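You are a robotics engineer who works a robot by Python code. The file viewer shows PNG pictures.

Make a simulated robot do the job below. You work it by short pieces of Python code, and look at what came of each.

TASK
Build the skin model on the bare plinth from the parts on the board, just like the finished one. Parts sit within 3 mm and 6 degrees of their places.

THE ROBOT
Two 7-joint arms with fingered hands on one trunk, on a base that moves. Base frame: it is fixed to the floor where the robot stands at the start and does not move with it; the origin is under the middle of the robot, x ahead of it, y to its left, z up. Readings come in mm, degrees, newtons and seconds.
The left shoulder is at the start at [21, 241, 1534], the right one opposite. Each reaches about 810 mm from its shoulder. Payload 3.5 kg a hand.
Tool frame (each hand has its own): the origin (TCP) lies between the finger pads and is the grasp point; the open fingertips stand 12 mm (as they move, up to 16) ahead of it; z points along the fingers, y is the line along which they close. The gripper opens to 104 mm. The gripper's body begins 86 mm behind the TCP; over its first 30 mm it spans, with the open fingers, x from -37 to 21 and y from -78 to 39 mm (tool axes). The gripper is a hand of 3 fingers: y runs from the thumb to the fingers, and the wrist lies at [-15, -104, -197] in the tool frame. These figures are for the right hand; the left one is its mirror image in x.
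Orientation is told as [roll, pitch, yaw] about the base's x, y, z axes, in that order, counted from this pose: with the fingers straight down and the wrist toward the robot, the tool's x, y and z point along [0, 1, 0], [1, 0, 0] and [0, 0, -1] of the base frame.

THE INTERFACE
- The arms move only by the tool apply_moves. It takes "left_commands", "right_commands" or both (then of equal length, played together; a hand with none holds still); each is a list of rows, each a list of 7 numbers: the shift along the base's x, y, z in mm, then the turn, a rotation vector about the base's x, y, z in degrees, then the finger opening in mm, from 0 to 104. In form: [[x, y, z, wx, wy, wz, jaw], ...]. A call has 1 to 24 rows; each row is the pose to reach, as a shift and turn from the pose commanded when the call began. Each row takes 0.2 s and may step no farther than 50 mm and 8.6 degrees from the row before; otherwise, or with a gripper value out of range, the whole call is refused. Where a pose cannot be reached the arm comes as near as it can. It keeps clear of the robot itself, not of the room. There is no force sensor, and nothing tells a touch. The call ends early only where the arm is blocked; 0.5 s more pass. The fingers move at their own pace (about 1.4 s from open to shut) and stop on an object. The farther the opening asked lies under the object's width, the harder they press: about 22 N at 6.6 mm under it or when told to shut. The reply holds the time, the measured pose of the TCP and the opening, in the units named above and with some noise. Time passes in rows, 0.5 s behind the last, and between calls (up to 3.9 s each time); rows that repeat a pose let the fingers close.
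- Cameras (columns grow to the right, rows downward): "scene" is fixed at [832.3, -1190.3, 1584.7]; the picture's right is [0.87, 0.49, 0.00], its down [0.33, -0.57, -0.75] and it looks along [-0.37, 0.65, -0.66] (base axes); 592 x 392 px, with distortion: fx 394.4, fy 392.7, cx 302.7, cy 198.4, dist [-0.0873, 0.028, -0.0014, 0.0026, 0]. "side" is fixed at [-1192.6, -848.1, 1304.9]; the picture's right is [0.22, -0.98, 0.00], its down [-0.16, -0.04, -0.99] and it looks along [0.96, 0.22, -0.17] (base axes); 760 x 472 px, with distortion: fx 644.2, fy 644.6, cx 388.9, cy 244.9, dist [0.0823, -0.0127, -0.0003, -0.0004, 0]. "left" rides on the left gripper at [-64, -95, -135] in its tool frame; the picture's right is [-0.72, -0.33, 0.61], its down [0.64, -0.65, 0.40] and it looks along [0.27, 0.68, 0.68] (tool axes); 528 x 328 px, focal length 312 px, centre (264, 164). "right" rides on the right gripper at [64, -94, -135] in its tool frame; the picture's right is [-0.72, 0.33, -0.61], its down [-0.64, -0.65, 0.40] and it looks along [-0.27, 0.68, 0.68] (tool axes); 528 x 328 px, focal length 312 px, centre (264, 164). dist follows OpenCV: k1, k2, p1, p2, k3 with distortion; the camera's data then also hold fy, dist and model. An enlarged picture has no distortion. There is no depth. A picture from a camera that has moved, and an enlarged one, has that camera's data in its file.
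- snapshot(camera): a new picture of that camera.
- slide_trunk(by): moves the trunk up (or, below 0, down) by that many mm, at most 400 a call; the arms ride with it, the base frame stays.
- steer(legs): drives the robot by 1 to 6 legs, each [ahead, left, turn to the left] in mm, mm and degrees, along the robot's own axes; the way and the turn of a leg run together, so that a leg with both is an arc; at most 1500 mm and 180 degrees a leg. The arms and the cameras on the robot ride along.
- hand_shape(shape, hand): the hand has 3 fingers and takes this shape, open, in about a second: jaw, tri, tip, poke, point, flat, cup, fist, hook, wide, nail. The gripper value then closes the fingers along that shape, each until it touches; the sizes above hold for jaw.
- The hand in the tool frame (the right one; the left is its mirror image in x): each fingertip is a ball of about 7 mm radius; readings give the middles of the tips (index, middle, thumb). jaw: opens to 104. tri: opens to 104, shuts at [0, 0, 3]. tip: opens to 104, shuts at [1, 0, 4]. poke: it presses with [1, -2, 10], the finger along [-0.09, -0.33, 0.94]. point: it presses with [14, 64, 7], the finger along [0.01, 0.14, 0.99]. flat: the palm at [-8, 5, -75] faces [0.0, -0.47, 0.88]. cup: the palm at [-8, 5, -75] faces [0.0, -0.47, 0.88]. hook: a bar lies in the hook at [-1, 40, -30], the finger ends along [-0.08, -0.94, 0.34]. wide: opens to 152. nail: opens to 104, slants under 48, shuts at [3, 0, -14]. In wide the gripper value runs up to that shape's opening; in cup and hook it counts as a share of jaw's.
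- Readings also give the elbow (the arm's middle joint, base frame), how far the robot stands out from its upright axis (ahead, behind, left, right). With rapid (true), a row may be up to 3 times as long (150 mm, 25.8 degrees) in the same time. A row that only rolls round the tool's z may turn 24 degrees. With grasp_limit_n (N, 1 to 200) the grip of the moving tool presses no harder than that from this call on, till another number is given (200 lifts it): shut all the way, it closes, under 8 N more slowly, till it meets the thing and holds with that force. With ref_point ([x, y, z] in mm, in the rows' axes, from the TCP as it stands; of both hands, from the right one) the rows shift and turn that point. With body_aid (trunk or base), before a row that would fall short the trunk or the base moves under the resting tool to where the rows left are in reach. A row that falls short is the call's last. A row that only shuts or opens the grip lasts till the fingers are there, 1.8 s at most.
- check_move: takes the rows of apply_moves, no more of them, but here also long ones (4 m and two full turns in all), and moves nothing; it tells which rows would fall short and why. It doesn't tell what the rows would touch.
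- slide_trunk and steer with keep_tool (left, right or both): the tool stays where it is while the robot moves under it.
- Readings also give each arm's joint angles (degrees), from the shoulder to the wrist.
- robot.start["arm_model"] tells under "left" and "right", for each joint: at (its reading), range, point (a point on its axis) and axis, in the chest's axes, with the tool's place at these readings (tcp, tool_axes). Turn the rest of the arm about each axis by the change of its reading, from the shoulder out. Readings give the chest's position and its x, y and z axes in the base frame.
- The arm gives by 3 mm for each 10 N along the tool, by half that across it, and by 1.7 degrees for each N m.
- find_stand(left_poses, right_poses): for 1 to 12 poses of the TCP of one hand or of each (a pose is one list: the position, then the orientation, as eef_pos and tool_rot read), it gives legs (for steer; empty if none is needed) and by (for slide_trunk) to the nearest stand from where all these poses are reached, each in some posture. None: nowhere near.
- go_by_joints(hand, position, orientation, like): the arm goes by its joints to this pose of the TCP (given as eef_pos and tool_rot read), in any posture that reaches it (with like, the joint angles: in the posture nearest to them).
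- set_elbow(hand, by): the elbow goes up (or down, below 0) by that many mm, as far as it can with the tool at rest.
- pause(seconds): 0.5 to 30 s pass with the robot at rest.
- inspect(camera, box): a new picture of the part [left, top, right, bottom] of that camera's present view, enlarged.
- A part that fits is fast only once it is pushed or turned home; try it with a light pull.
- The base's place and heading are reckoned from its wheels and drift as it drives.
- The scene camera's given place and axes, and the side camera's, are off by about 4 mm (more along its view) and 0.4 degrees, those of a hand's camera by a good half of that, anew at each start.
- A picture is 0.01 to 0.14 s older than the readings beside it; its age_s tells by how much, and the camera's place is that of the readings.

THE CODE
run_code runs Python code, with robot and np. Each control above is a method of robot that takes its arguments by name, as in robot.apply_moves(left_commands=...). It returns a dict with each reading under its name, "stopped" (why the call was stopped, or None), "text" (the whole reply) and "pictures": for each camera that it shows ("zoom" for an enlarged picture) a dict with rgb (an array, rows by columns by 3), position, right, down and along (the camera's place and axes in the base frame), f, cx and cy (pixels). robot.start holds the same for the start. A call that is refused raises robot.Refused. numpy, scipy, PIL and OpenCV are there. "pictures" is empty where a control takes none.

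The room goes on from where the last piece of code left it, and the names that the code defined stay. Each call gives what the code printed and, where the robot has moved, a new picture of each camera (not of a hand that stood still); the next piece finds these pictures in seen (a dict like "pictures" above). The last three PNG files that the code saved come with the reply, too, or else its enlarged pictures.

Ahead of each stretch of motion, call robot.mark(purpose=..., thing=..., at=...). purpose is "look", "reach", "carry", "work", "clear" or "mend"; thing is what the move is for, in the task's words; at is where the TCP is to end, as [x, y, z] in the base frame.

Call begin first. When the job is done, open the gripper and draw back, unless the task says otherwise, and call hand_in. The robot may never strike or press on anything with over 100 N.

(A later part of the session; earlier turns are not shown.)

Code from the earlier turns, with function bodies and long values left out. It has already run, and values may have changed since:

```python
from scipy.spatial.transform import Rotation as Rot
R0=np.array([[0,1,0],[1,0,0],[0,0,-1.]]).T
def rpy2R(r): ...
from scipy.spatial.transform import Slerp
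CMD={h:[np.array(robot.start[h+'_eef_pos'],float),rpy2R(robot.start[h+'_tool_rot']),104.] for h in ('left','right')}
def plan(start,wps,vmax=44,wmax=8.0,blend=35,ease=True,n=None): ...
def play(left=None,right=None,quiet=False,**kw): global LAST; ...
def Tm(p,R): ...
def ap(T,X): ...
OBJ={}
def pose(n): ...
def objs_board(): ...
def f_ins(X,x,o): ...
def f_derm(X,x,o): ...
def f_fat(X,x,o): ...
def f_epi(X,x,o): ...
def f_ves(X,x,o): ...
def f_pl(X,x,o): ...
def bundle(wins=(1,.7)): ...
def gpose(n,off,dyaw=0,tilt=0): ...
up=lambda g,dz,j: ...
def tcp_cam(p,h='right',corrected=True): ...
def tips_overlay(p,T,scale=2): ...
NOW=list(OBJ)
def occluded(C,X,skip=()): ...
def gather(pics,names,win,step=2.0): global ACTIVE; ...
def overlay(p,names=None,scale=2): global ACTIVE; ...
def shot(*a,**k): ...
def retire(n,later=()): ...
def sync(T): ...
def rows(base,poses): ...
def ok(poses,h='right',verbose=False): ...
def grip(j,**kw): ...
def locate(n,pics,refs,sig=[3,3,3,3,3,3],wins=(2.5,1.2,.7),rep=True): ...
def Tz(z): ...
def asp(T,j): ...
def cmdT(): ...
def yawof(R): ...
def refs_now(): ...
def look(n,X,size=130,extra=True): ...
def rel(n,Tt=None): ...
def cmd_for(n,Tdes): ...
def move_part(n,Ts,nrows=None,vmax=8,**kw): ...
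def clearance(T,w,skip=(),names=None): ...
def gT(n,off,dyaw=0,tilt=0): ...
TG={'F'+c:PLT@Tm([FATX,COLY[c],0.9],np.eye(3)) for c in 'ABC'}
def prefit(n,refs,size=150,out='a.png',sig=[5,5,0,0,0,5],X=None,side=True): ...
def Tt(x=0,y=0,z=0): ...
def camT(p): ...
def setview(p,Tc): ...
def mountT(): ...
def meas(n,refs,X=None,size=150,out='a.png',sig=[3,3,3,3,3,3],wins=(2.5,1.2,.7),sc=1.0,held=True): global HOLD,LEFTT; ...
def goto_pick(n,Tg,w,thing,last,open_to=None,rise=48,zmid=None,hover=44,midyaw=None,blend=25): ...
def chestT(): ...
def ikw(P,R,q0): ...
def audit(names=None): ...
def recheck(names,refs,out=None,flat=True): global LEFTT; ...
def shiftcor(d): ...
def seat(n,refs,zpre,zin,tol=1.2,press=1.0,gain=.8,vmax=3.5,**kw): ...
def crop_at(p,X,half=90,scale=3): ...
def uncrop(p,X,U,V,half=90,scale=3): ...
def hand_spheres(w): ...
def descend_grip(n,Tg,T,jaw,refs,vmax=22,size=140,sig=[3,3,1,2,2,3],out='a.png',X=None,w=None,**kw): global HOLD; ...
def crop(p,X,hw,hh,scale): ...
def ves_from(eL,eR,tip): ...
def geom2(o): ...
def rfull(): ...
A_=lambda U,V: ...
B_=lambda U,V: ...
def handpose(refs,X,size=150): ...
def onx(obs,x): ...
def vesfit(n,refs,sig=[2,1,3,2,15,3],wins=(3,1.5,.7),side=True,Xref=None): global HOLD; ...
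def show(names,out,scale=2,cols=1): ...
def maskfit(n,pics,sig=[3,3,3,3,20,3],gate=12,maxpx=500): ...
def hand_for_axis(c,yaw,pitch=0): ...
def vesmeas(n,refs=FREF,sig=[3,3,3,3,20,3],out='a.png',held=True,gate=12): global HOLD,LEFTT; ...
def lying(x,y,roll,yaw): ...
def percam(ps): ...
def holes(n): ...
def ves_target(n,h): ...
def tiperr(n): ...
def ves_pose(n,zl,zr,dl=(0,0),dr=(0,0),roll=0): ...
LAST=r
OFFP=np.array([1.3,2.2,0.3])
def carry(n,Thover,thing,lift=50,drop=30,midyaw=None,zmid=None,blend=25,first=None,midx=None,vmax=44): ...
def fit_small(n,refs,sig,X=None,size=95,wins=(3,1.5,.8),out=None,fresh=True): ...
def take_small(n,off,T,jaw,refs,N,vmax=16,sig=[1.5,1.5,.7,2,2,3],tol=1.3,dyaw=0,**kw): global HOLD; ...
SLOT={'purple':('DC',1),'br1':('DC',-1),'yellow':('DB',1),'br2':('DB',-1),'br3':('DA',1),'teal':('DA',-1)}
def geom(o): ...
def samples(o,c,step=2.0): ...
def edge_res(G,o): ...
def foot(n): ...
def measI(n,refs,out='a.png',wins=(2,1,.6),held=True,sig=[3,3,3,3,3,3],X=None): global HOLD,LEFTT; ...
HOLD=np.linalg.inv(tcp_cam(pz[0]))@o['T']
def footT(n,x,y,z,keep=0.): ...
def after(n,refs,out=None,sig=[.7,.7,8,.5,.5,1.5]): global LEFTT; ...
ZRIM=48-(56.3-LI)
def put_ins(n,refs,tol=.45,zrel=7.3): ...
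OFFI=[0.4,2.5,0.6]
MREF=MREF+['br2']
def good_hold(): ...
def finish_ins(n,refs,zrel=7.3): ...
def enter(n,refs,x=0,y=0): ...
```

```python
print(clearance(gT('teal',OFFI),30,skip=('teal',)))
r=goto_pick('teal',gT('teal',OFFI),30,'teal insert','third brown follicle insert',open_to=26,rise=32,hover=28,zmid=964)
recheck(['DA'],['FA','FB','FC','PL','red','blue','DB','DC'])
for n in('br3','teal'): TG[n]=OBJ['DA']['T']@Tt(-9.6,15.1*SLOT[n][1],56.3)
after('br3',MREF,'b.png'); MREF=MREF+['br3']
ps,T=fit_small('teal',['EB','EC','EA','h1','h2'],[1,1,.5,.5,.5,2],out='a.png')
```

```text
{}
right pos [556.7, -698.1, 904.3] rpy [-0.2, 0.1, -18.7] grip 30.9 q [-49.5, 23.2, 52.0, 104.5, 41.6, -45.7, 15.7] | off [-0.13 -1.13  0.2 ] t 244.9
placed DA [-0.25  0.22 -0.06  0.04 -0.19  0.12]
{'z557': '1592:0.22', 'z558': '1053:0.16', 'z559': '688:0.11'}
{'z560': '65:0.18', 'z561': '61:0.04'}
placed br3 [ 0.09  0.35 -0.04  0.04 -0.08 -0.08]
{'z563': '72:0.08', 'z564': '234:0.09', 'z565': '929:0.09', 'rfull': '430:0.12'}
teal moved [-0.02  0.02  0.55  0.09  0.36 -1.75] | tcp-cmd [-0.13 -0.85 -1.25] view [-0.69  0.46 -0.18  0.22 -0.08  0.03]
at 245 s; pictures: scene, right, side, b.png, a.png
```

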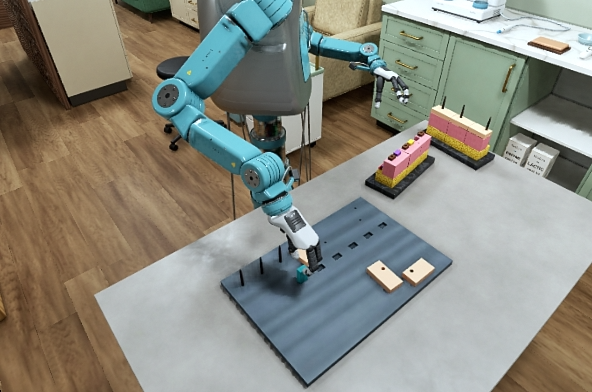

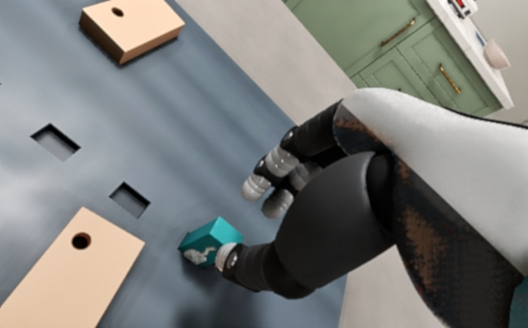

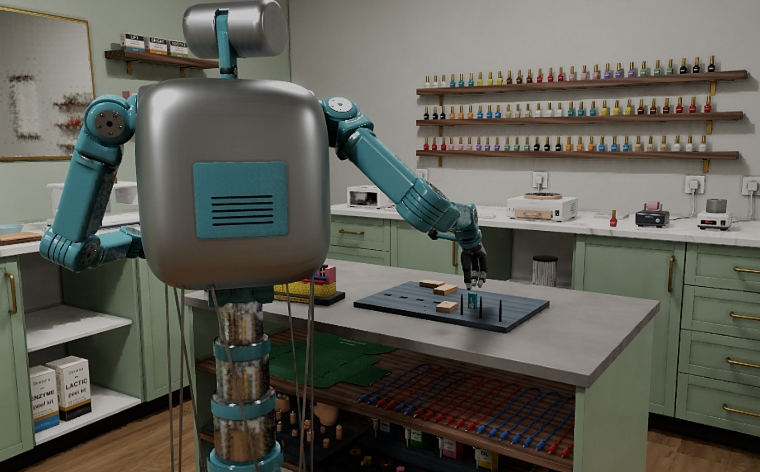

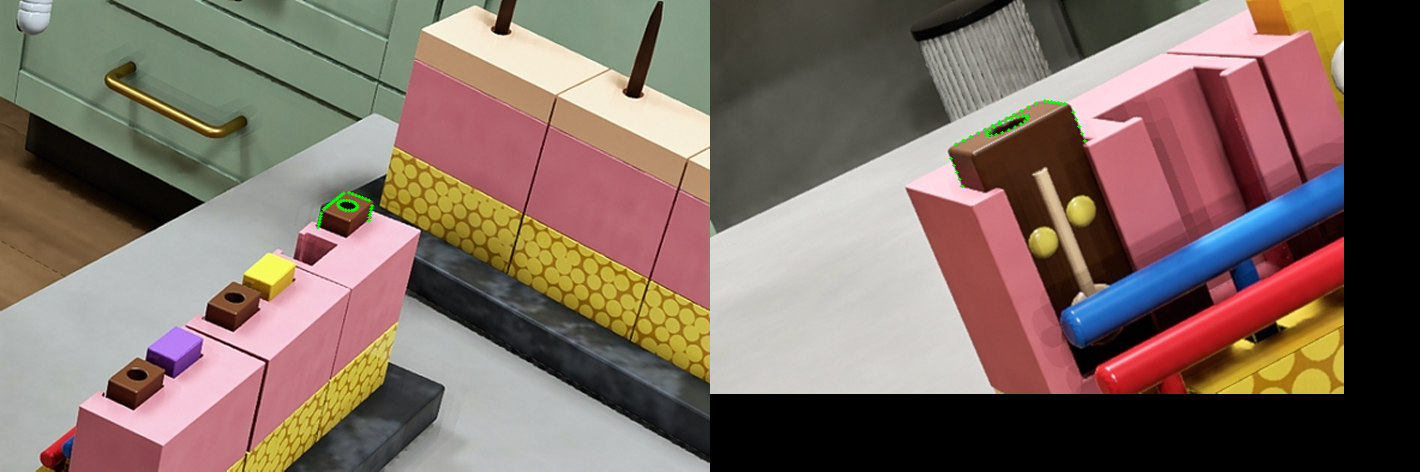

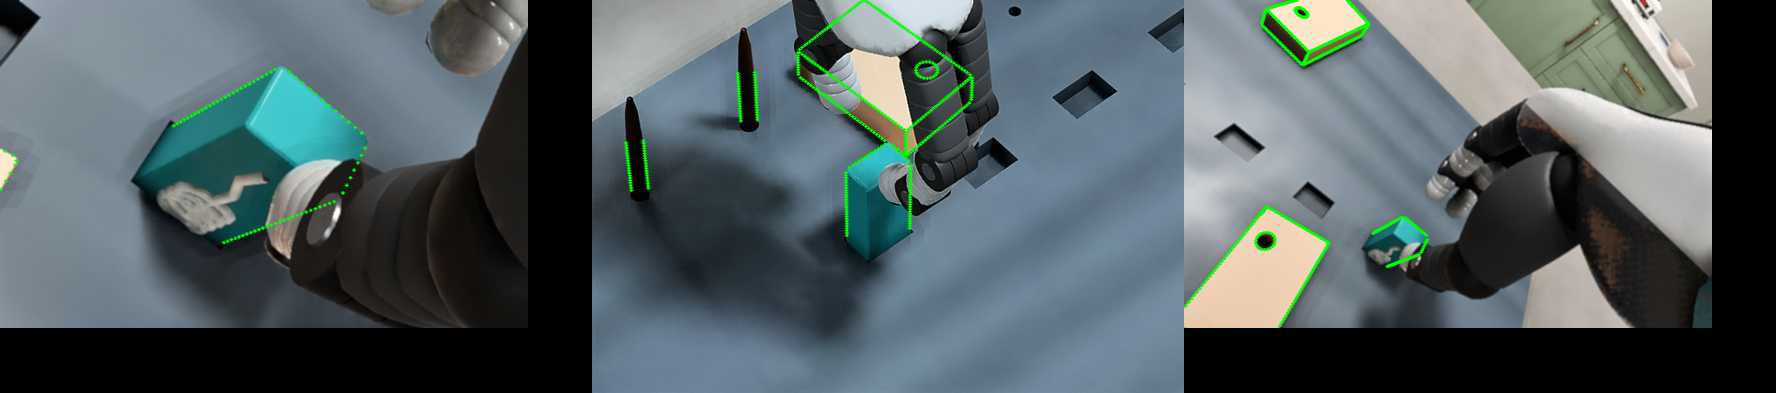

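```python
def good_hold():
    e=Rot.from_matrix(R0@HOLD[:3,:3]).as_euler('xyz',degrees=True)
    return abs(HOLD[0,3]+2.7)<1.8 and abs(HOLD[1,3]+1.5)<3 and abs(HOLD[2,3])<1.8 and np.abs(e).max()<4 and 7<LAST['right_grip_width']<14
ps=take_small('teal',OFFI,T,4,['EB','EC','EA','h1','h2'],8)
if ps is not None and good_hold():
    r=carry('teal',TG['teal']@Tt(.5,-1,ZRIM+7),'teal insert',lift=64,drop=18,first=[3,9,20],midx=630)
    ps=measI('teal',MREF,wins=(3.5,2,1,.6),out='b.png')
```

```text
{'z566': '63:0.09', 'z567': '226:0.09', 'z568': '902:0.09', 'rfull': '387:0.10'}
teal moved [ 0.02 -0.16 -0.02  0.02 -0.03 -0.12] | tcp-cmd [-0.7   0.56 -1.1 ] view [-0.11  0.52 -1.15  0.07  0.    0.04]
before closing, tcp-want [-0.55  1.4   0.15]
right pos [558.5, -698.4, 878.3] rpy [0.0, 0.0, -20.9] grip 10.7 q [-45.8, 21.8, 49.4, 101.0, 37.3, -44.0, 17.1] | off [ 1.03 -1.14  0.52] t 247.6
[[5.8, 10.4, 4.3], [-10.4, 9.9, 3.9], [0.9, -15.0, 2.7]]
{'z569': '54:0.04', 'z570': '190:0.06', 'z571': '905:0.07', 'rfull': '379:0.08'}
teal moved [-1.96  0.7   0.62  0.46 -2.4  -1.69] | tcp-cmd [-0.42  0.56 -0.35] view [ 0.13  0.03 -0.17  0.15  0.03  0.12]
hold [-3.01 -2.45  0.77] [ 0.57 -1.88 -1.52]
right pos [630.5, -114.8, 980.1] rpy [-0.4, 1.8, -10.7] grip 8.7 q [24.6, 3.4, -28.4, 102.5, -20.1, -105.7, 59.8] | off [-0.75  0.56 -0.98] t 252.2
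{'z572': '57:0.09', 'z573': '104:0.16', 'z574': '122:0.05', 'z576': '57:0.14'}
slip in hand [-0.49  0.54 -0.07] [-0.6   1.12 -0.06] tcp-cmd [0.6  3.11 0.27]
rel [-0.86  0.29 51.08 -0.2   1.01 -0.04] foot [-1.78  0.1  51.09]
at 252 s; pictures: scene, right, side, a.png, b.png
```

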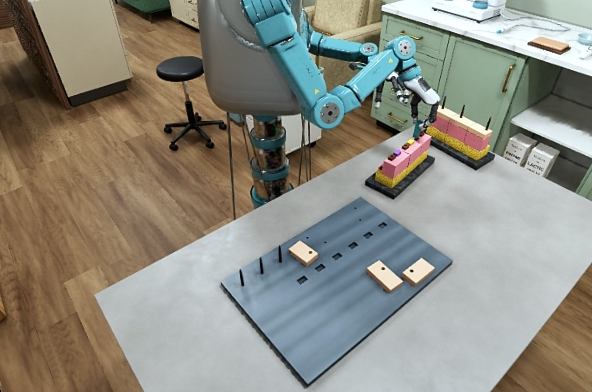

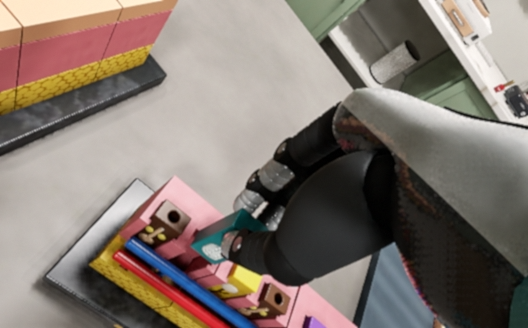

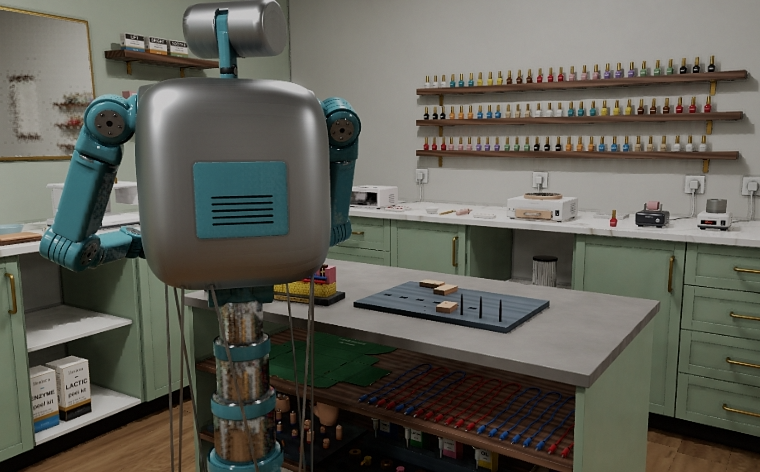

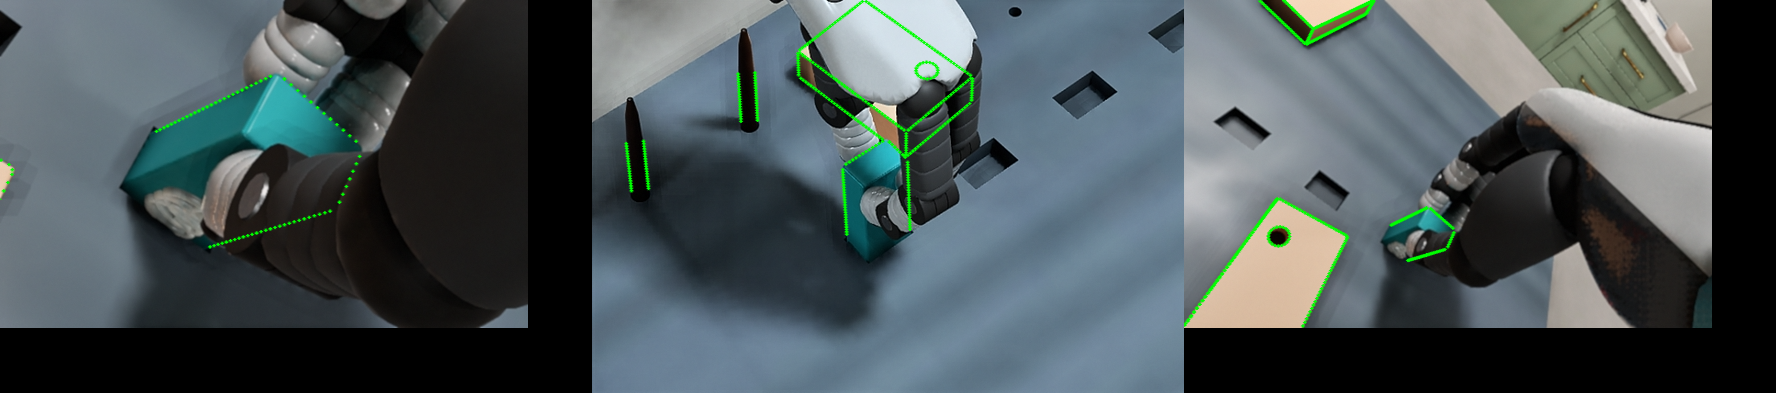

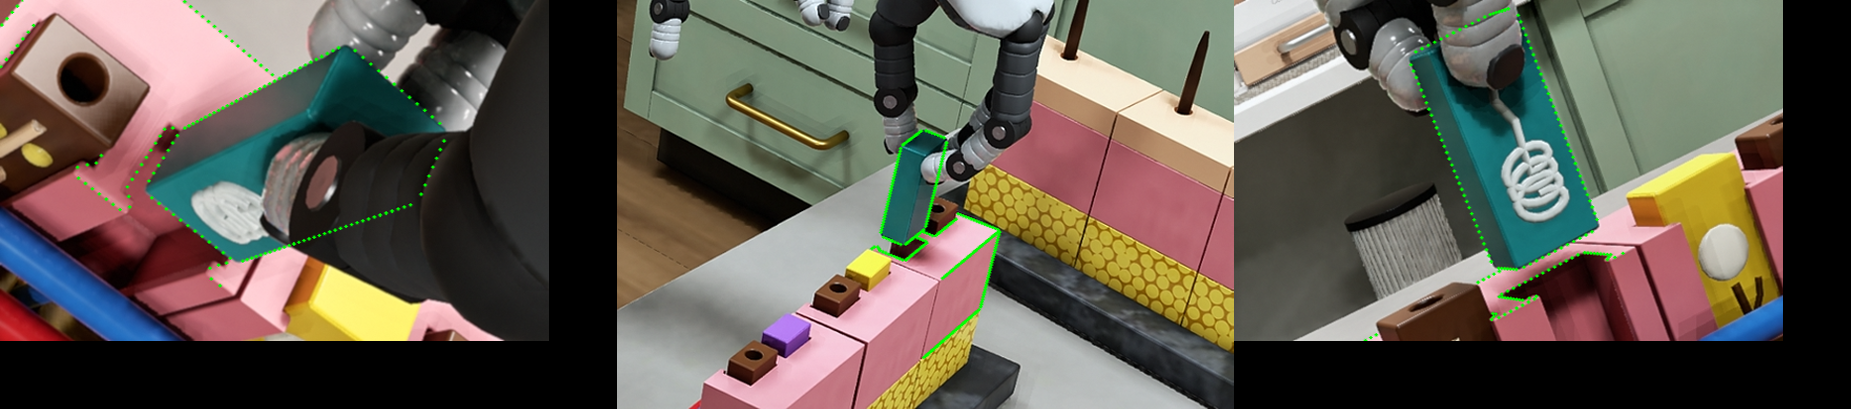

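```python
def put_ins(n,refs):
    for k in range(3):
        f_=foot(n); e=rel(n)
        if k and np.abs(f_[:2]).max()<.8 and abs(e[5])<1.6: break
        g=.8 if k==0 else .7
        move_part(n,[footT(n,f_[0]*(1-g),f_[1]*(1-g),ZRIM+(2.6 if k==0 else 1.8),.15 if k==0 else .5)],nrows=2 if k==0 else 1,quiet=True); measI(n,refs)
    else: print('NOT LINED UP'); return
    enter(n,refs,f_[0]*.25,f_[1]*.25); return finish_ins(n,refs)
ps=put_ins('teal',MREF)
```

```text
{'z577': '58:0.07', 'z578': '104:0.12', 'z579': '120:0.16', 'z581': '60:0.13'}
slip in hand [ 0.37 -0.31 -0.34] [0.29 0.5  0.31] tcp-cmd [0.98 3.34 0.53]
rel [ 0.47  0.04 46.73 -0.02  0.8   0.26] foot [-0.26  0.01 46.74]
{'z582': '54:0.06', 'z583': '77:0.12', 'z584': '101:0.04', 'z586': '58:0.11'}
slip in hand [ 0.04 -0.07 -0.04] [0.25 0.02 0.05] tcp-cmd [1.1  2.57 0.79]
rel [ 0.99 -0.76 39.41  0.27  0.79  0.32] foot [ 0.27 -0.52 39.41]
right pos [631.2, -114.5, 937.3] rpy [-0.5, 0.4, -10.7] grip 8.7 q [21.7, 4.5, -30.4, 97.2, -21.2, -98.0, 64.5] | off [-0.51  0.82  1.32] t 255.3
{'z587': '42:0.06', 'z588': '44:0.18', 'z589': '26:0.07', 'z591': '43:0.07'}
slip in hand [ 0.03 -0.02 -0.01] [ 0.31 -0.1   0.35] tcp-cmd [1.28 2.63 0.82]
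rel [ 0.7  -0.32  6.07  0.53 -0.02  0.67] foot [0.71 0.17 6.08]
at 255 s; pictures: scene, right, side, a.png
```

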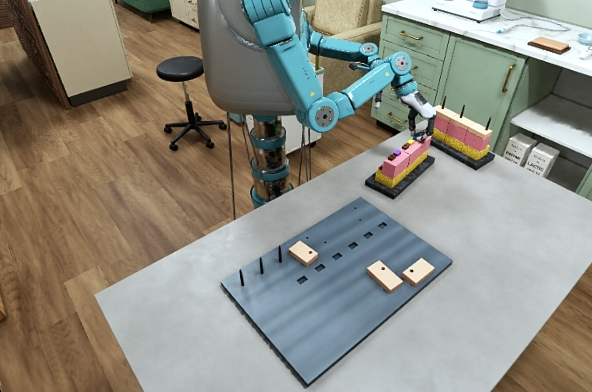

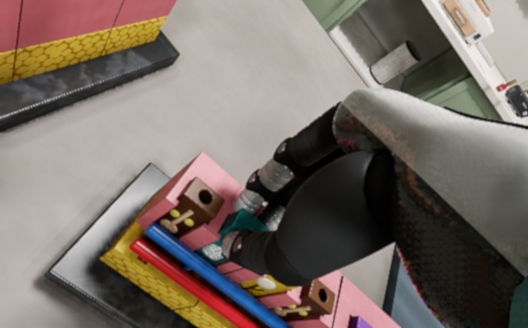

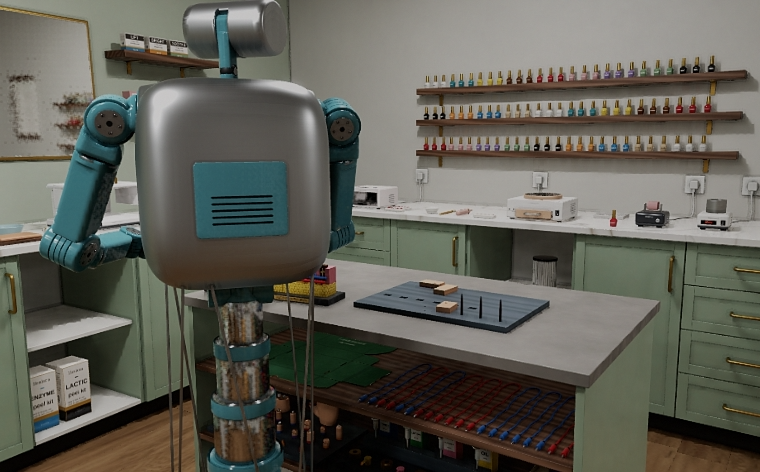

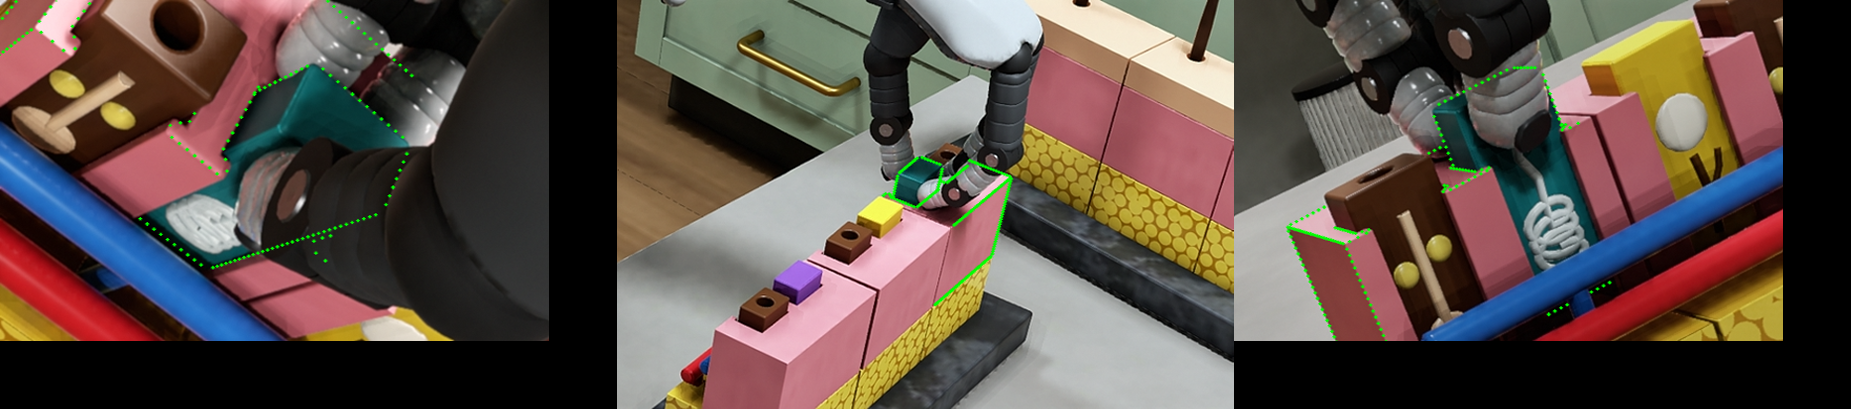

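```python
for n in ('EA','EB','EC'):
    Tg=gT(n,[0,2,16]); print(n,clearance(Tg,56,skip=(n,)),clearance(Tz(30)@Tg,56,skip=(n,)))
    c0=CMD['right']; pm=(c0[0]+Tg[:3,3])/2; pm[2]=964; pm[0]=max(pm[0],620)
    pl=plan([c0[0],c0[1],26],[[c0[0]+[0,0,32],c0[1],26],[pm,rpy2R([0,0,(yawof(c0[1])+pose(n)[5])/2]),56],asp(Tz(62)@Tg,56),asp(Tg,56)],blend=25)
    print(len(pl),ok(pl))
    print(robot.find_stand(right_poses=[[*Tg[:3,3],0,0,pose(n)[5]]])['text'])
print(LAST['text'])
```

```text
EA {'h1': 3.8, 'BD': 1.8} {'h1': 6.6}
16 True
legs: []
by: 0.0
EB {'BD': 2.0} {}
15 True
legs: []
by: -100.0
EC {'EB': 10.5, 'BD': 1.8} {}
17 True
legs: []
by: -200.0
time_s: 255.3
left_eef_pos: [477.1, 57.4, 928.6]
left_tool_rot: [-22.1, -30.6, -16.9]
left_grip_width: 103.6
left_shape: jaw
left_fingertips: [[-6.6, 58.5, 2.3], [11.2, 59.2, 4.0], [-0.7, -59.5, 2.4]]
left_joint angles: [12.3, 23.3, -25.7, 88.6, 89.9, -44.9, -53.2]
left_elbow: [57.2, 146.3, 1061.7]
right_eef_pos: [631.2, -114.5, 937.3]
right_tool_rot: [-0.5, 0.4, -10.7]
right_grip_width: 8.7
right_shape: jaw
right_fingertips: [[5.8, 10.4, 4.3], [-10.4, 9.9, 3.9], [0.3, -14.5, 2.6]]
right_joint angles: [21.7, 4.5, -30.4, 97.2, -21.2, -98.0, 64.5]
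right_elbow: [401.2, -345.6, 1059.9]
right joints allow a turn about the tool's z of: [50.0, -200.0]
trunk travel left (down, up): [-433.0, 321.0]
robot x, y, heading: [135.5, -209.4, 30.1]
stands out: [519.0, 240.0, 421.0, 311.0]
chest position: [151.5, -202.2, 1337.6]
chest axes: [[0.8647, 0.5003, -0.046], [-0.5008, 0.8656, 0.0], [0.0398, 0.023, 0.9989]]
at 255 s; pictures: scene, side
```

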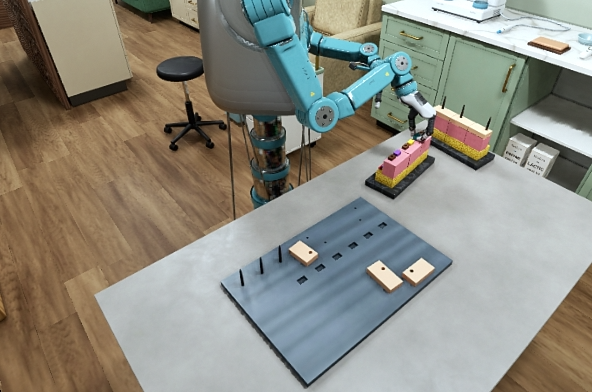

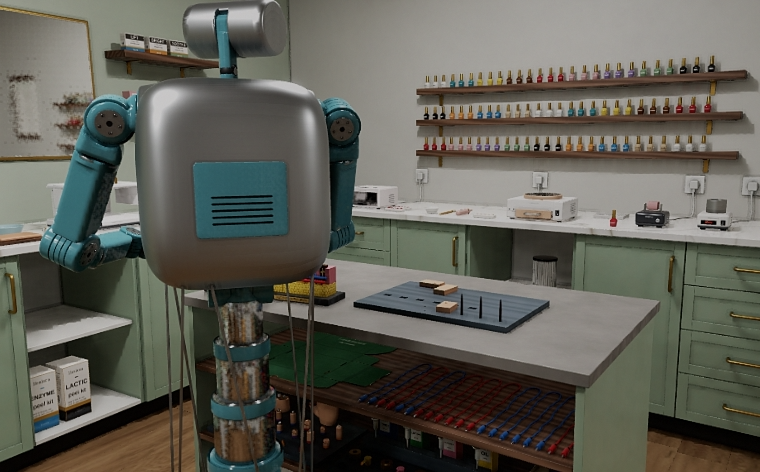

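```python
Cw=Tm(LAST['chest position'],np.array(LAST['chest axes']).T)
for n in ('EA','EB','EC'):
    Tg=gT(n,[0,2,16])
    for q0 in ([-20,20,20,70,0,-60,40],[0,20,0,50,0,-50,100]):
        print(n,ikw(Tg[:3,3],Tg[:3,:3],np.array(q0,float)))
for y in(2,6,9,12):
    for w in(52,56): print(y,w,[clearance(Tz(z)@gT('EA',[0,y,16]),w,skip=('EA','BD')) for z in(0,15,30,45)])
```

```text
EA (array([ -4.63,  -2.63,  53.27, 104.67, -32.25, -91.44,  78.24]), np.float64(1.7683749687229627e-05), np.float64(20.368445861973058))
EA (array([-16.07,   8.14,  40.41, 104.67, -18.97, -98.76,  93.49]), np.float64(3.46695697498005e-05), np.float64(16.238600820667557))
EB (array([  5.32,  32.68,  19.29,  70.77,  10.95, -53.4 ,  32.09]), np.float64(0.0012111243745327755), np.float64(55.683239772309335))
EB (array([  2.48,  49.88,  -5.06,  70.77,  21.42, -48.1 ,  55.32]), np.float64(0.0011046297639024517), np.float64(66.90358344758204))
EC (array([ 35.29,  19.16,  49.17,  46.42, -50.16, -86.92,  99.42]), np.float64(9.608062905638086e-06), np.float64(28.076013953925724))
EC (array([ 28.04,  28.03,  24.68,  46.41, -23.04, -94.07, 109.02]), np.float64(0.00013596651580811563), np.float64(20.925603595401014))
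2 52 [{'h1': 4.0}, {'h1': 4.6}, {'h1': 6.8}, {'h1': 9.7}]
2 56 [{'h1': 3.8}, {'h1': 4.7}, {'h1': 6.6}, {'h1': 9.1}]
6 52 [{'h1': 7.9}, {'h1': 8.6}, {'h1': 10.5}, {}]
6 56 [{'h1': 7.8}, {'h1': 8.6}, {'h1': 10.4}, {}]
9 52 [{'h1': 10.8}, {'h1': 11.6}, {}, {}]
9 56 [{'h1': 10.7}, {'h1': 11.6}, {}, {}]
12 52 [{}, {}, {}, {}]
12 56 [{}, {}, {}, {}]
at 255 s; pictures: none, as the robot has not moved
```

```python
def pathclear(pl,skip=(),sub=3):
    out={}
    for a,b in zip(pl,pl[1:]):
        for t in np.arange(1,sub+1)/sub:
            R=Slerp([0,1],Rot.from_matrix([a[1],b[1]]))(t).as_matrix()
            for k,v in clearance(Tm(a[0]+(b[0]-a[0])*t,R),a[2]+(b[2]-a[2])*t,skip=skip).items(): out[k]=min(out.get(k,99),v)
    return out
def goto_pick(n,Tg,w,thing,last,open_to=None,rise=48,zmid=None,hover=44,midyaw=None,blend=25,midx=None,dry=False):
    c0=CMD['right']; o=open_to or w; c1=[c0[0],c0[1],o]
    pm=(c0[0]+Tg[:3,3])/2; pm[2]=zmid or max(c0[0][2]+rise,Tg[2,3]+hover+18)+8
    if midx: pm[0]=max(pm[0],midx)
    ym=(yawof(c0[1])+yawof(Tg[:3,:3]))/2 if midyaw is None else midyaw
    pl=plan(c1,[[c0[0]+[0,0,rise],c0[1],o],[pm,rpy2R([0,0,ym]),w],asp(Tz(hover+18)@Tg,w),asp(Tz(hover)@Tg,w)],blend=blend)
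    pc=pathclear(pl[1:]); print('path clearance',pc)
    if not ok(pl+[asp(Tg,w)]): raise RuntimeError('reach')
    if dry: return pl
    if pc and min(pc.values())<3: raise RuntimeError('clearance')
    robot.mark(purpose='clear',thing=last,at=(CMD['right'][0]+[0,0,rise]).tolist())
    grip(o,quiet=True)
    robot.mark(purpose='reach',thing=thing,at=Tg[:3,3].tolist())
    return play(right=pl)
OBJ['teal']['T']=TG['teal'].copy()
r=goto_pick('EA',gT('EA',[0.5,9,16.3]),54,'narrow epidermis lid','teal insert',open_to=26,rise=32,hover=48,zmid=964,midx=615)
after('teal',MREF,'b.png'); MREF=MREF+['teal']
ps,T=fit_small('EA',['BD','EB','EC','h1','h2','h3'],[2,2,.2,.1,.1,2],X=ap(OBJ['EA']['T'],[0,0,8]),size=140,out='a.png')
```

```text
path clearance {}
right pos [530.1, -635.8, 897.2] rpy [-0.1, -0.1, -103.8] grip 53.1 q [-12.5, 7.5, 45.1, 111.7, -22.0, -105.4, 84.5] | off [ 0.97 -0.59  0.22] t 260.1
{'z592': '44:0.09', 'z593': '38:0.03'}
placed teal [-0.06  0.06 -0.09  0.12  0.12  0.03]
{'z595': '261:0.06', 'z596': '472:0.09', 'z597': '1374:0.09', 'rfull': '478:0.31'}
EA moved [ 0.03  0.03 -0.05  0.    0.    0.06] | tcp-cmd [ 0.79 -0.19 -0.16] view [ 0.16  0.48  0.61  0.12 -0.1   0.13]
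at 260 s; pictures: scene, right, side, b.png, a.png
```

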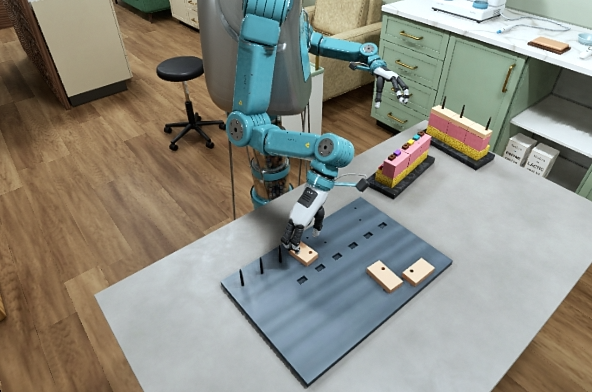

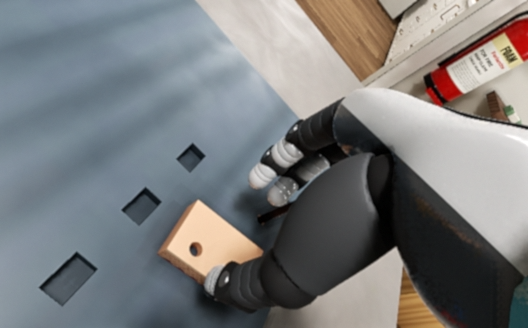

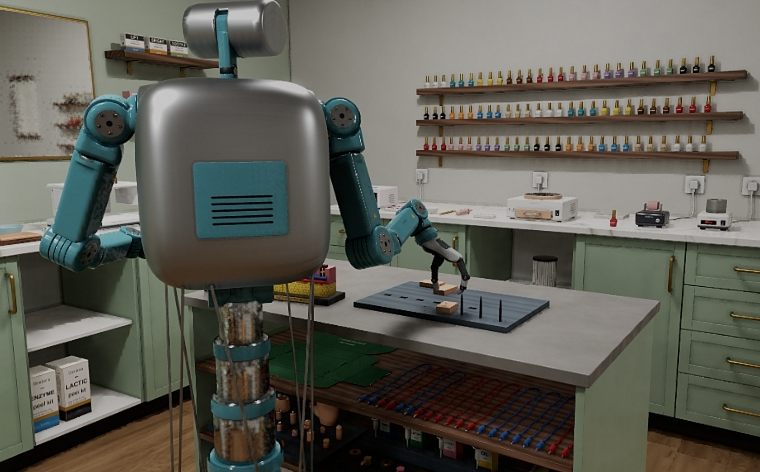

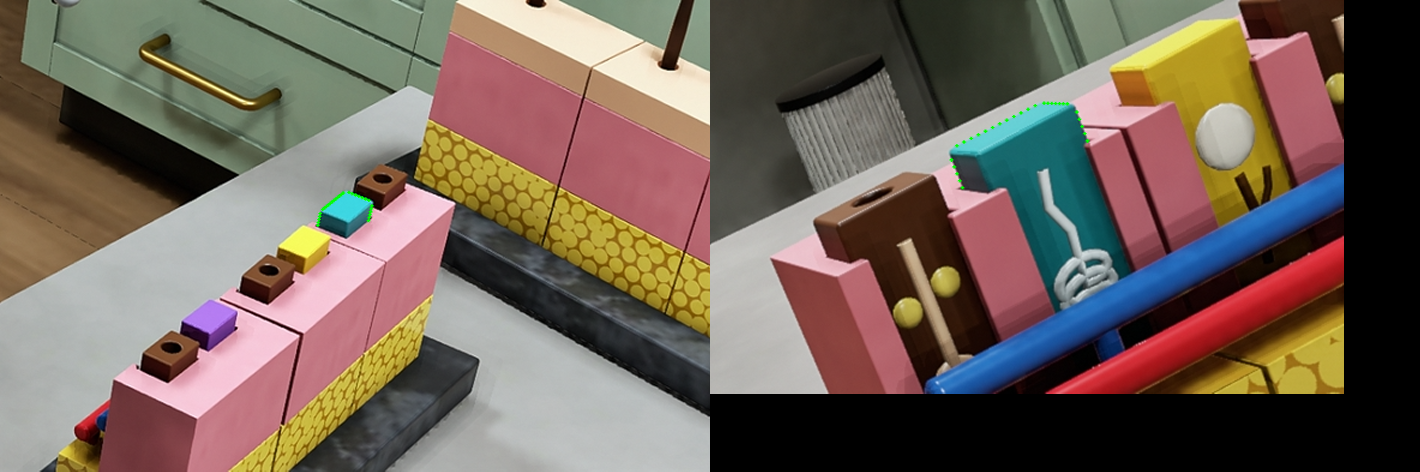

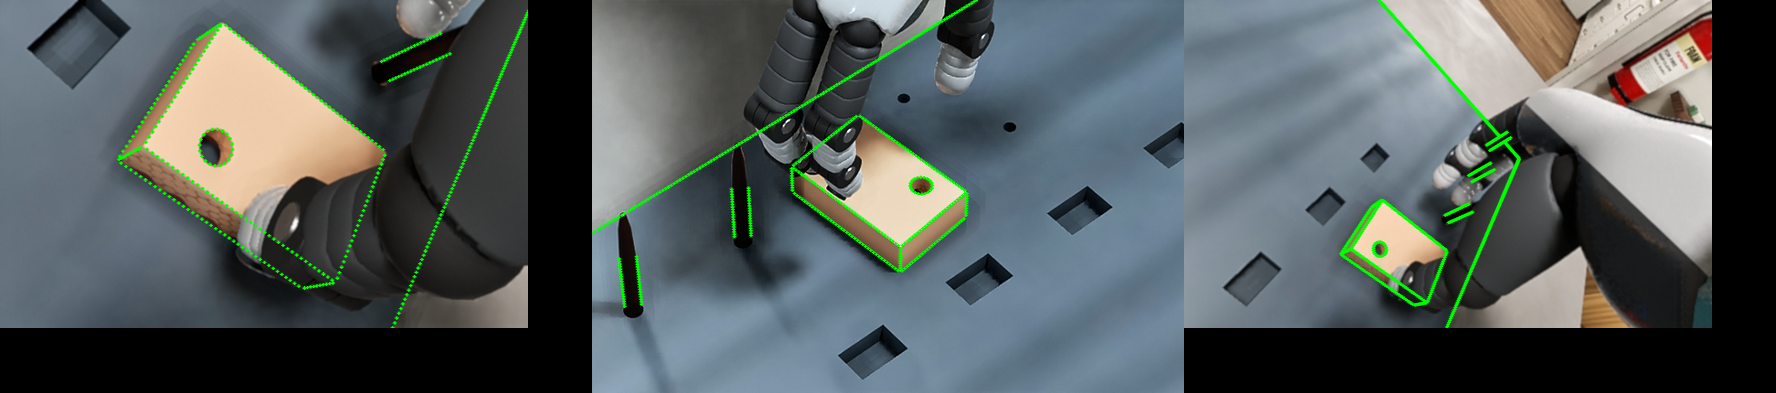

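```python
KW=dict(X=ap(OBJ['EA']['T'],[0,0,8]),size=130)
ps=take_small('EA',[0.5,9,16.3],T,28,['BD','EB','EC','h1','h2','h3'],10,vmax=20,sig=[2,2,1,1,2,3],**KW)
```

```text
{'z598': '182:0.06', 'z599': '371:0.09', 'z600': '1316:0.09', 'rfull': '345:0.19'}
EA moved [ 0.   -0.06  0.04 -0.09 -0.04  0.01] | tcp-cmd [ 0.11  0.1  -0.4 ] view [ 0.11  1.02 -0.08  0.12 -0.12  0.05]
before closing, tcp-want [-0.68  0.29 -0.23]
right pos [528.4, -634.4, 848.6] rpy [-0.2, -0.1, -103.9] grip 37.5 q [-12.1, 5.4, 44.1, 103.4, -23.3, -96.8, 88.6] | off [ 0.03  0.58 -0.49] t 262.4
[[6.4, 24.8, 3.4], [-10.9, 24.7, 4.1], [-0.1, -24.7, 2.6]]
{'z601': '170:0.06', 'z602': '361:0.09', 'z603': '1273:0.09', 'rfull': '347:0.16'}
EA moved [ 0.16 -0.33  0.84  1.25  0.32 -1.1 ] | tcp-cmd [-0.02  0.05 -0.24] view [-0.45  0.02  0.19 -0.2   0.08  0.34]
hold [-7.9  -0.12 15.34] [ 1.16  0.44 -0.8 ]
at 262 s; pictures: scene, right, side, a.png
```

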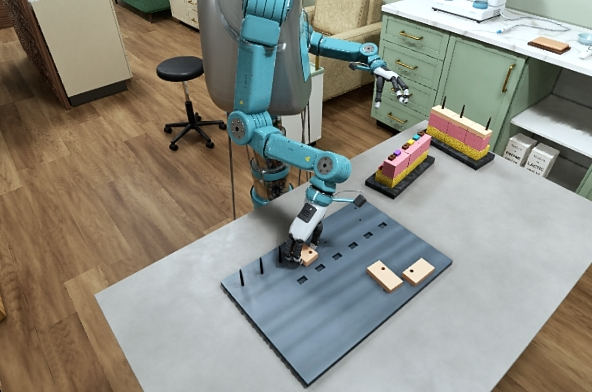

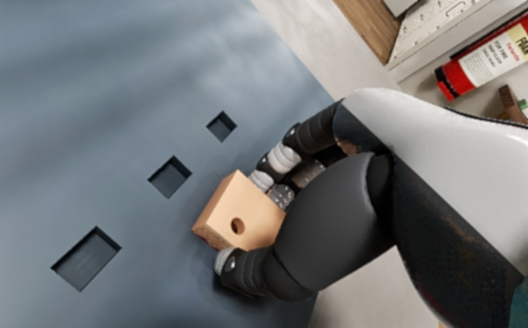

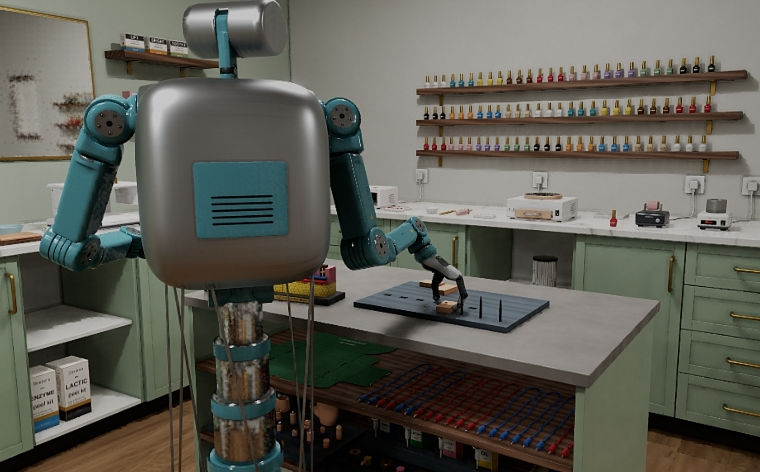

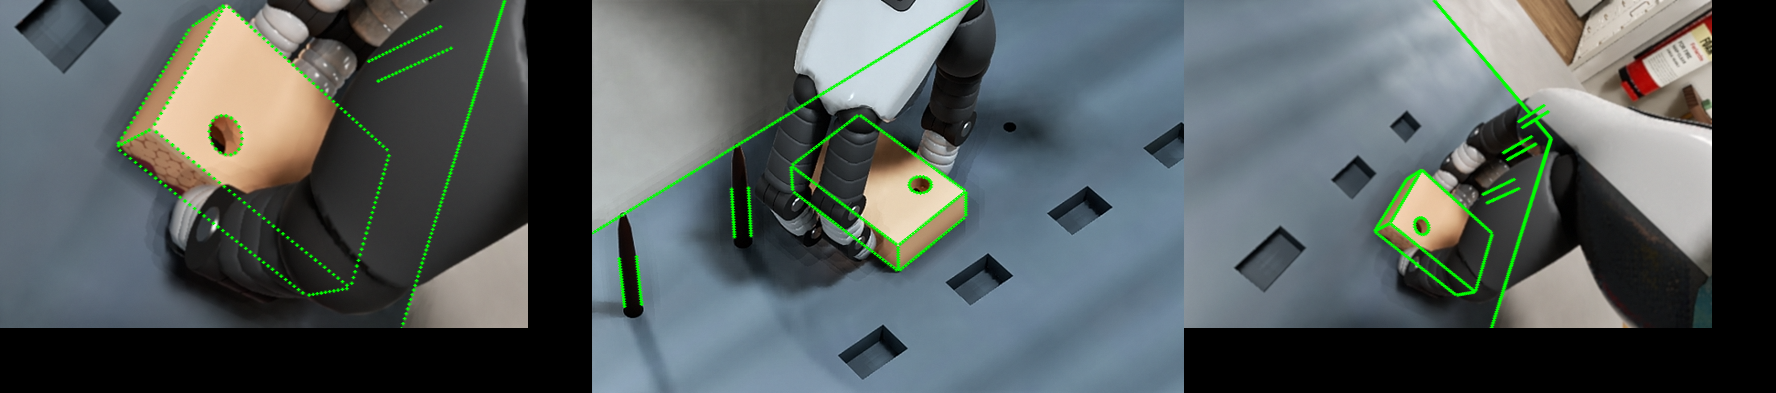

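```python
def ptclear(Pw,skip):
    out={}
    for n in NOW:
        if n in skip: continue
        o=OBJ[n]; Pl=ap(np.linalg.inv(o['T']),Pw); d=1e9
        for lo_,hi_ in o['Bx']:
            e=np.maximum(lo_-Pl,Pl-hi_); d=min(d,(np.linalg.norm(np.maximum(e,0),axis=1)+np.minimum(e.max(1),0)).min())
        cy=list(o['Cy'])+([((0,0,-26),(0,0,0),3)] if o['kind']=='hair' else [])
        for a,b,r_ in cy:
            a=np.array(a,float);b=np.array(b,float); t=np.clip((Pl-a)@(b-a)/((b-a)@(b-a)),0,1); d=min(d,(np.linalg.norm(Pl-a-t[:,None]*(b-a),axis=1)-r_).min())
        if d<12: out[n]=round(float(d),1)
    return out
def carry(n,Thover,thing,lift=50,drop=30,midyaw=None,zmid=None,blend=25,first=None,midx=None,vmax=44,dry=False):
    H0=Thover@np.linalg.inv(HOLD); H=Tt(*(-OFFP))@H0; c0=CMD['right']; j=c0[2]
    y0=yawof(c0[1]); y1=yawof(H[:3,:3]); ym=(y0+y1)/2 if midyaw is None else midyaw
    zm=zmid or max(c0[0][2]+lift,H[2,3]+drop)+4
    pm=(c0[0]+H[:3,3])/2; pm[2]=zm
    if midx: pm[0]=max(pm[0],midx)
    pre_=[]; st=c0
    if first:
        pre_=[[c0[0]+[0,0,z],c0[1],j] for z in first]; st=pre_[-1]
    wps=[[c0[0]+[0,0,lift],c0[1],j],[pm,rpy2R([0,0,ym]),j],asp(Tz(drop)@H,j),asp(H,j)]
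    pl=pre_+plan(st,wps,blend=blend,vmax=vmax)
    o=OBJ[n]
    if len(o['Bx']):
        lo_,hi_=o['Bx'][:,0].min(0),o['Bx'][:,1].max(0); pts=np.array([[x,y,lo_[2]] for x in np.linspace(lo_[0],hi_[0],9) for y in np.linspace(lo_[1],hi_[1],13)])
    else: pts=np.array([[0,0,z] for z in np.linspace(-o['L'],-o['L']+20,5)])
    Pw=np.vstack([ap(Tm(a[0]+(b[0]-a[0])*t,a[1] if t<.5 else b[1])@HOLD,pts) for a,b in zip(pl[len(pre_):],pl[len(pre_)+1:]) for t in np.linspace(0,1,8)])
    pc=ptclear(Pw,(n,)); hc=pathclear([[p[0],p[1],max(LAST['right_grip_width'],8)] for p in pl],skip=(n,'BD')); print('part clearance',pc,'hand',hc)
    if not ok(pl+[asp(Tz(-15)@H,j)]): raise RuntimeError('reach')
    if dry: return pl
    if min([99]+list(pc.values())+list(hc.values()))<3.5: raise RuntimeError('clearance')
    robot.mark(purpose='carry',thing=thing,at=(TG[n]@np.linalg.inv(HOLD))[:3,3].tolist())
    r=play(right=pl); OBJ[n]['T']=Thover.copy()
    return r
LIDS={'EA':('DA','br3','teal'),'EB':('DB','yellow','br2'),'EC':('DC','purple','br1')}
def lid_target(n):
    d,a,b=LIDS[n]; Di=np.linalg.inv(OBJ[d]['T']); m=(ap(Di,OBJ[a]['T'][:3,3])+ap(Di,OBJ[b]['T'][:3,3]))/2-[-9.6,0,0]
    TG[n]=OBJ[d]['T']@Tt(m[0]*.6,m[1]*.6,48); print(n,'inserts off',m)
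lid_target('EA')
r=carry('EA',TG['EA']@Tt(0,0,16),'narrow epidermis lid',lift=72,drop=16,first=[4,14],midx=615)
ps=meas('EA',MREF,X=ap(TG['EA'],[0,0,12]),size=130)
```

```text
EA inserts off [ 0.02  0.2  56.24]
part clearance {'yellow': 10.6, 'br3': 7.4, 'teal': 7.5} hand {'h1': 10.8, 'br3': 11.6}
right pos [640.2, -95.4, 950.3] rpy [-1.1, -0.5, -11.5] grip 36.9 q [25.0, -0.2, -28.9, 92.6, -25.1, -98.5, 62.7] | off [-2.09  0.5  -1.81] t 266.5
{'z604': '128:0.11', 'z605': '211:0.14', 'z606': '174:0.14', 'z607': '199:0.18', 'rfull': '152:0.19'}
EA [640.26 -99.83 935.72   1.34  -0.48 -12.54] +- [0.05 0.05 0.03 0.07 0.1  0.08]
slip in hand [-0.27  0.38 -0.24] [ 1.12 -0.31 -0.18] view [-1.24 -1.46 -0.89  0.08 -0.1   0.07]
rel [-2.11  1.52 14.5   1.33 -0.35 -0.32]
at 267 s; pictures: scene, right, side, a.png
```

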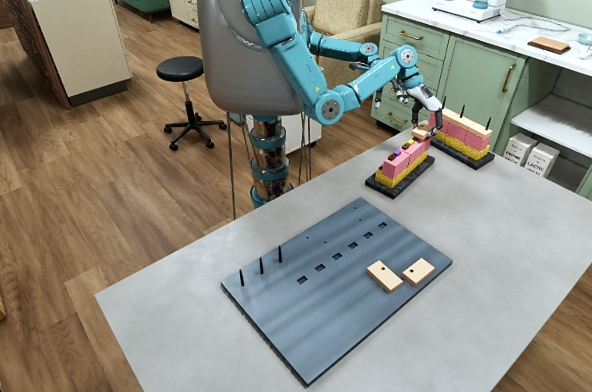

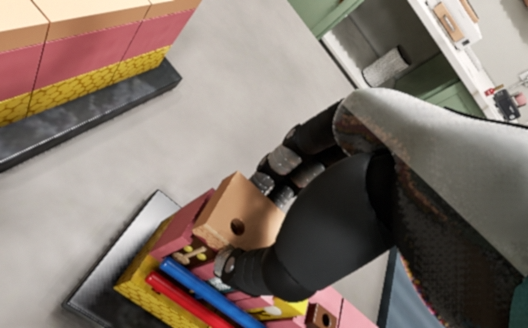

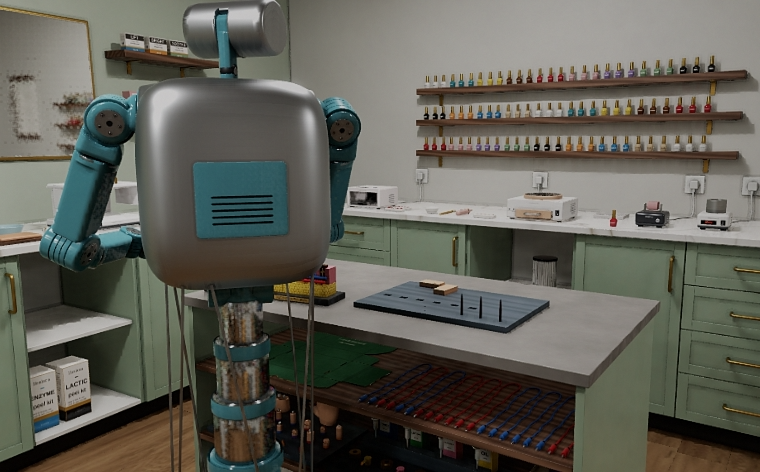

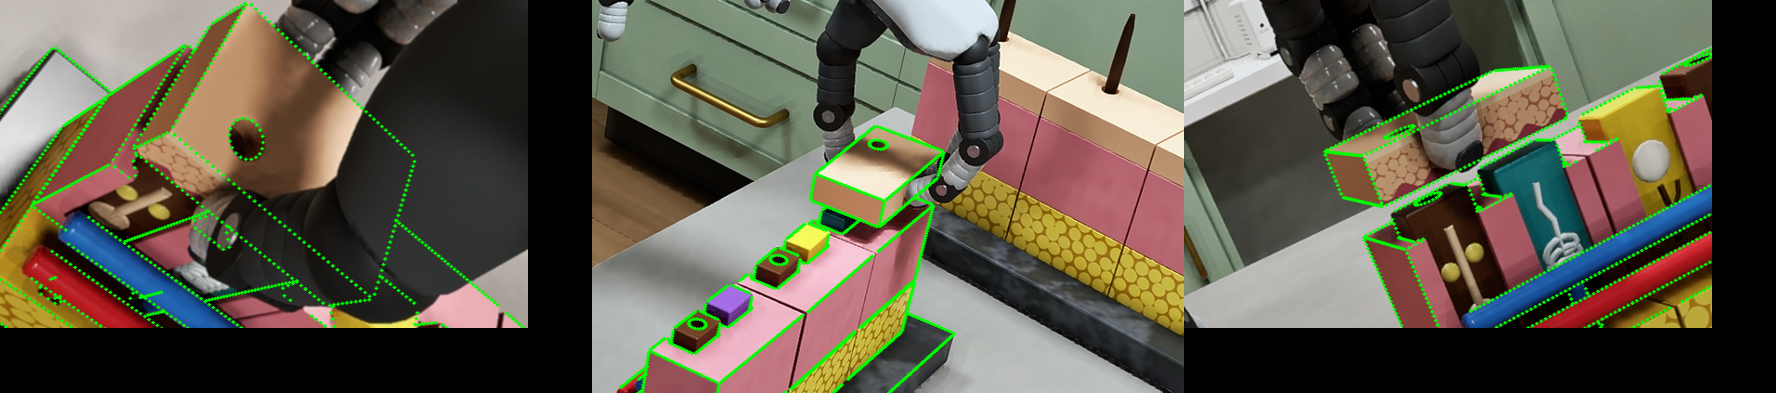

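```python
ps=seat('EA',MREF,11.0,9.3,tol=1.1,gain=.8,press=.6,X=ap(TG['EA'],[0,0,10]),size=130)
```

```text
right pos [642.7, -97.4, 947.2] rpy [-2.1, -0.2, -11.1] grip 36.9 q [25.4, -0.1, -28.9, 91.5, -24.7, -98.3, 62.0] | off [-1.12 -0.25 -1.33] t 267.2
{'z608': '136:0.11', 'z609': '210:0.18', 'z610': '167:0.15', 'z611': '184:0.20', 'rfull': '151:0.17'}
EA [ 642.52 -101.68  932.03    0.5    -0.3   -11.99] +- [0.05 0.05 0.03 0.07 0.1  0.09]
slip in hand [-0.09 -0.   -0.07] [ 0.11  0.03 -0.03] view [-0.63 -1.93 -0.74  0.23 -0.03  0.1 ]
rel [ 0.49  0.18 10.8   0.5  -0.17  0.22]
right pos [643.5, -95.7, 937.5] rpy [-2.3, -0.2, -11.4] grip 36.9 q [25.1, -0.3, -29.0, 89.7, -25.1, -96.9, 63.0] | off [-0.01  1.42  0.41] t 268.6
{'z612': '133:0.13', 'z613': '202:0.19', 'z614': '183:0.14', 'z615': '190:0.23', 'rfull': '138:0.27'}
EA [ 642.47 -101.78  921.83   -0.     -0.31  -12.22] +- [0.05 0.05 0.04 0.07 0.11 0.09]
slip in hand [-0.21  0.1   0.25] [-0.14 -0.03  0.02] view [-1.57 -1.59  0.24  0.26  0.05  0.13]
rel [ 0.43  0.07  0.6  -0.01 -0.18 -0.01]
at 269 s; pictures: scene, right, side, a.png
```

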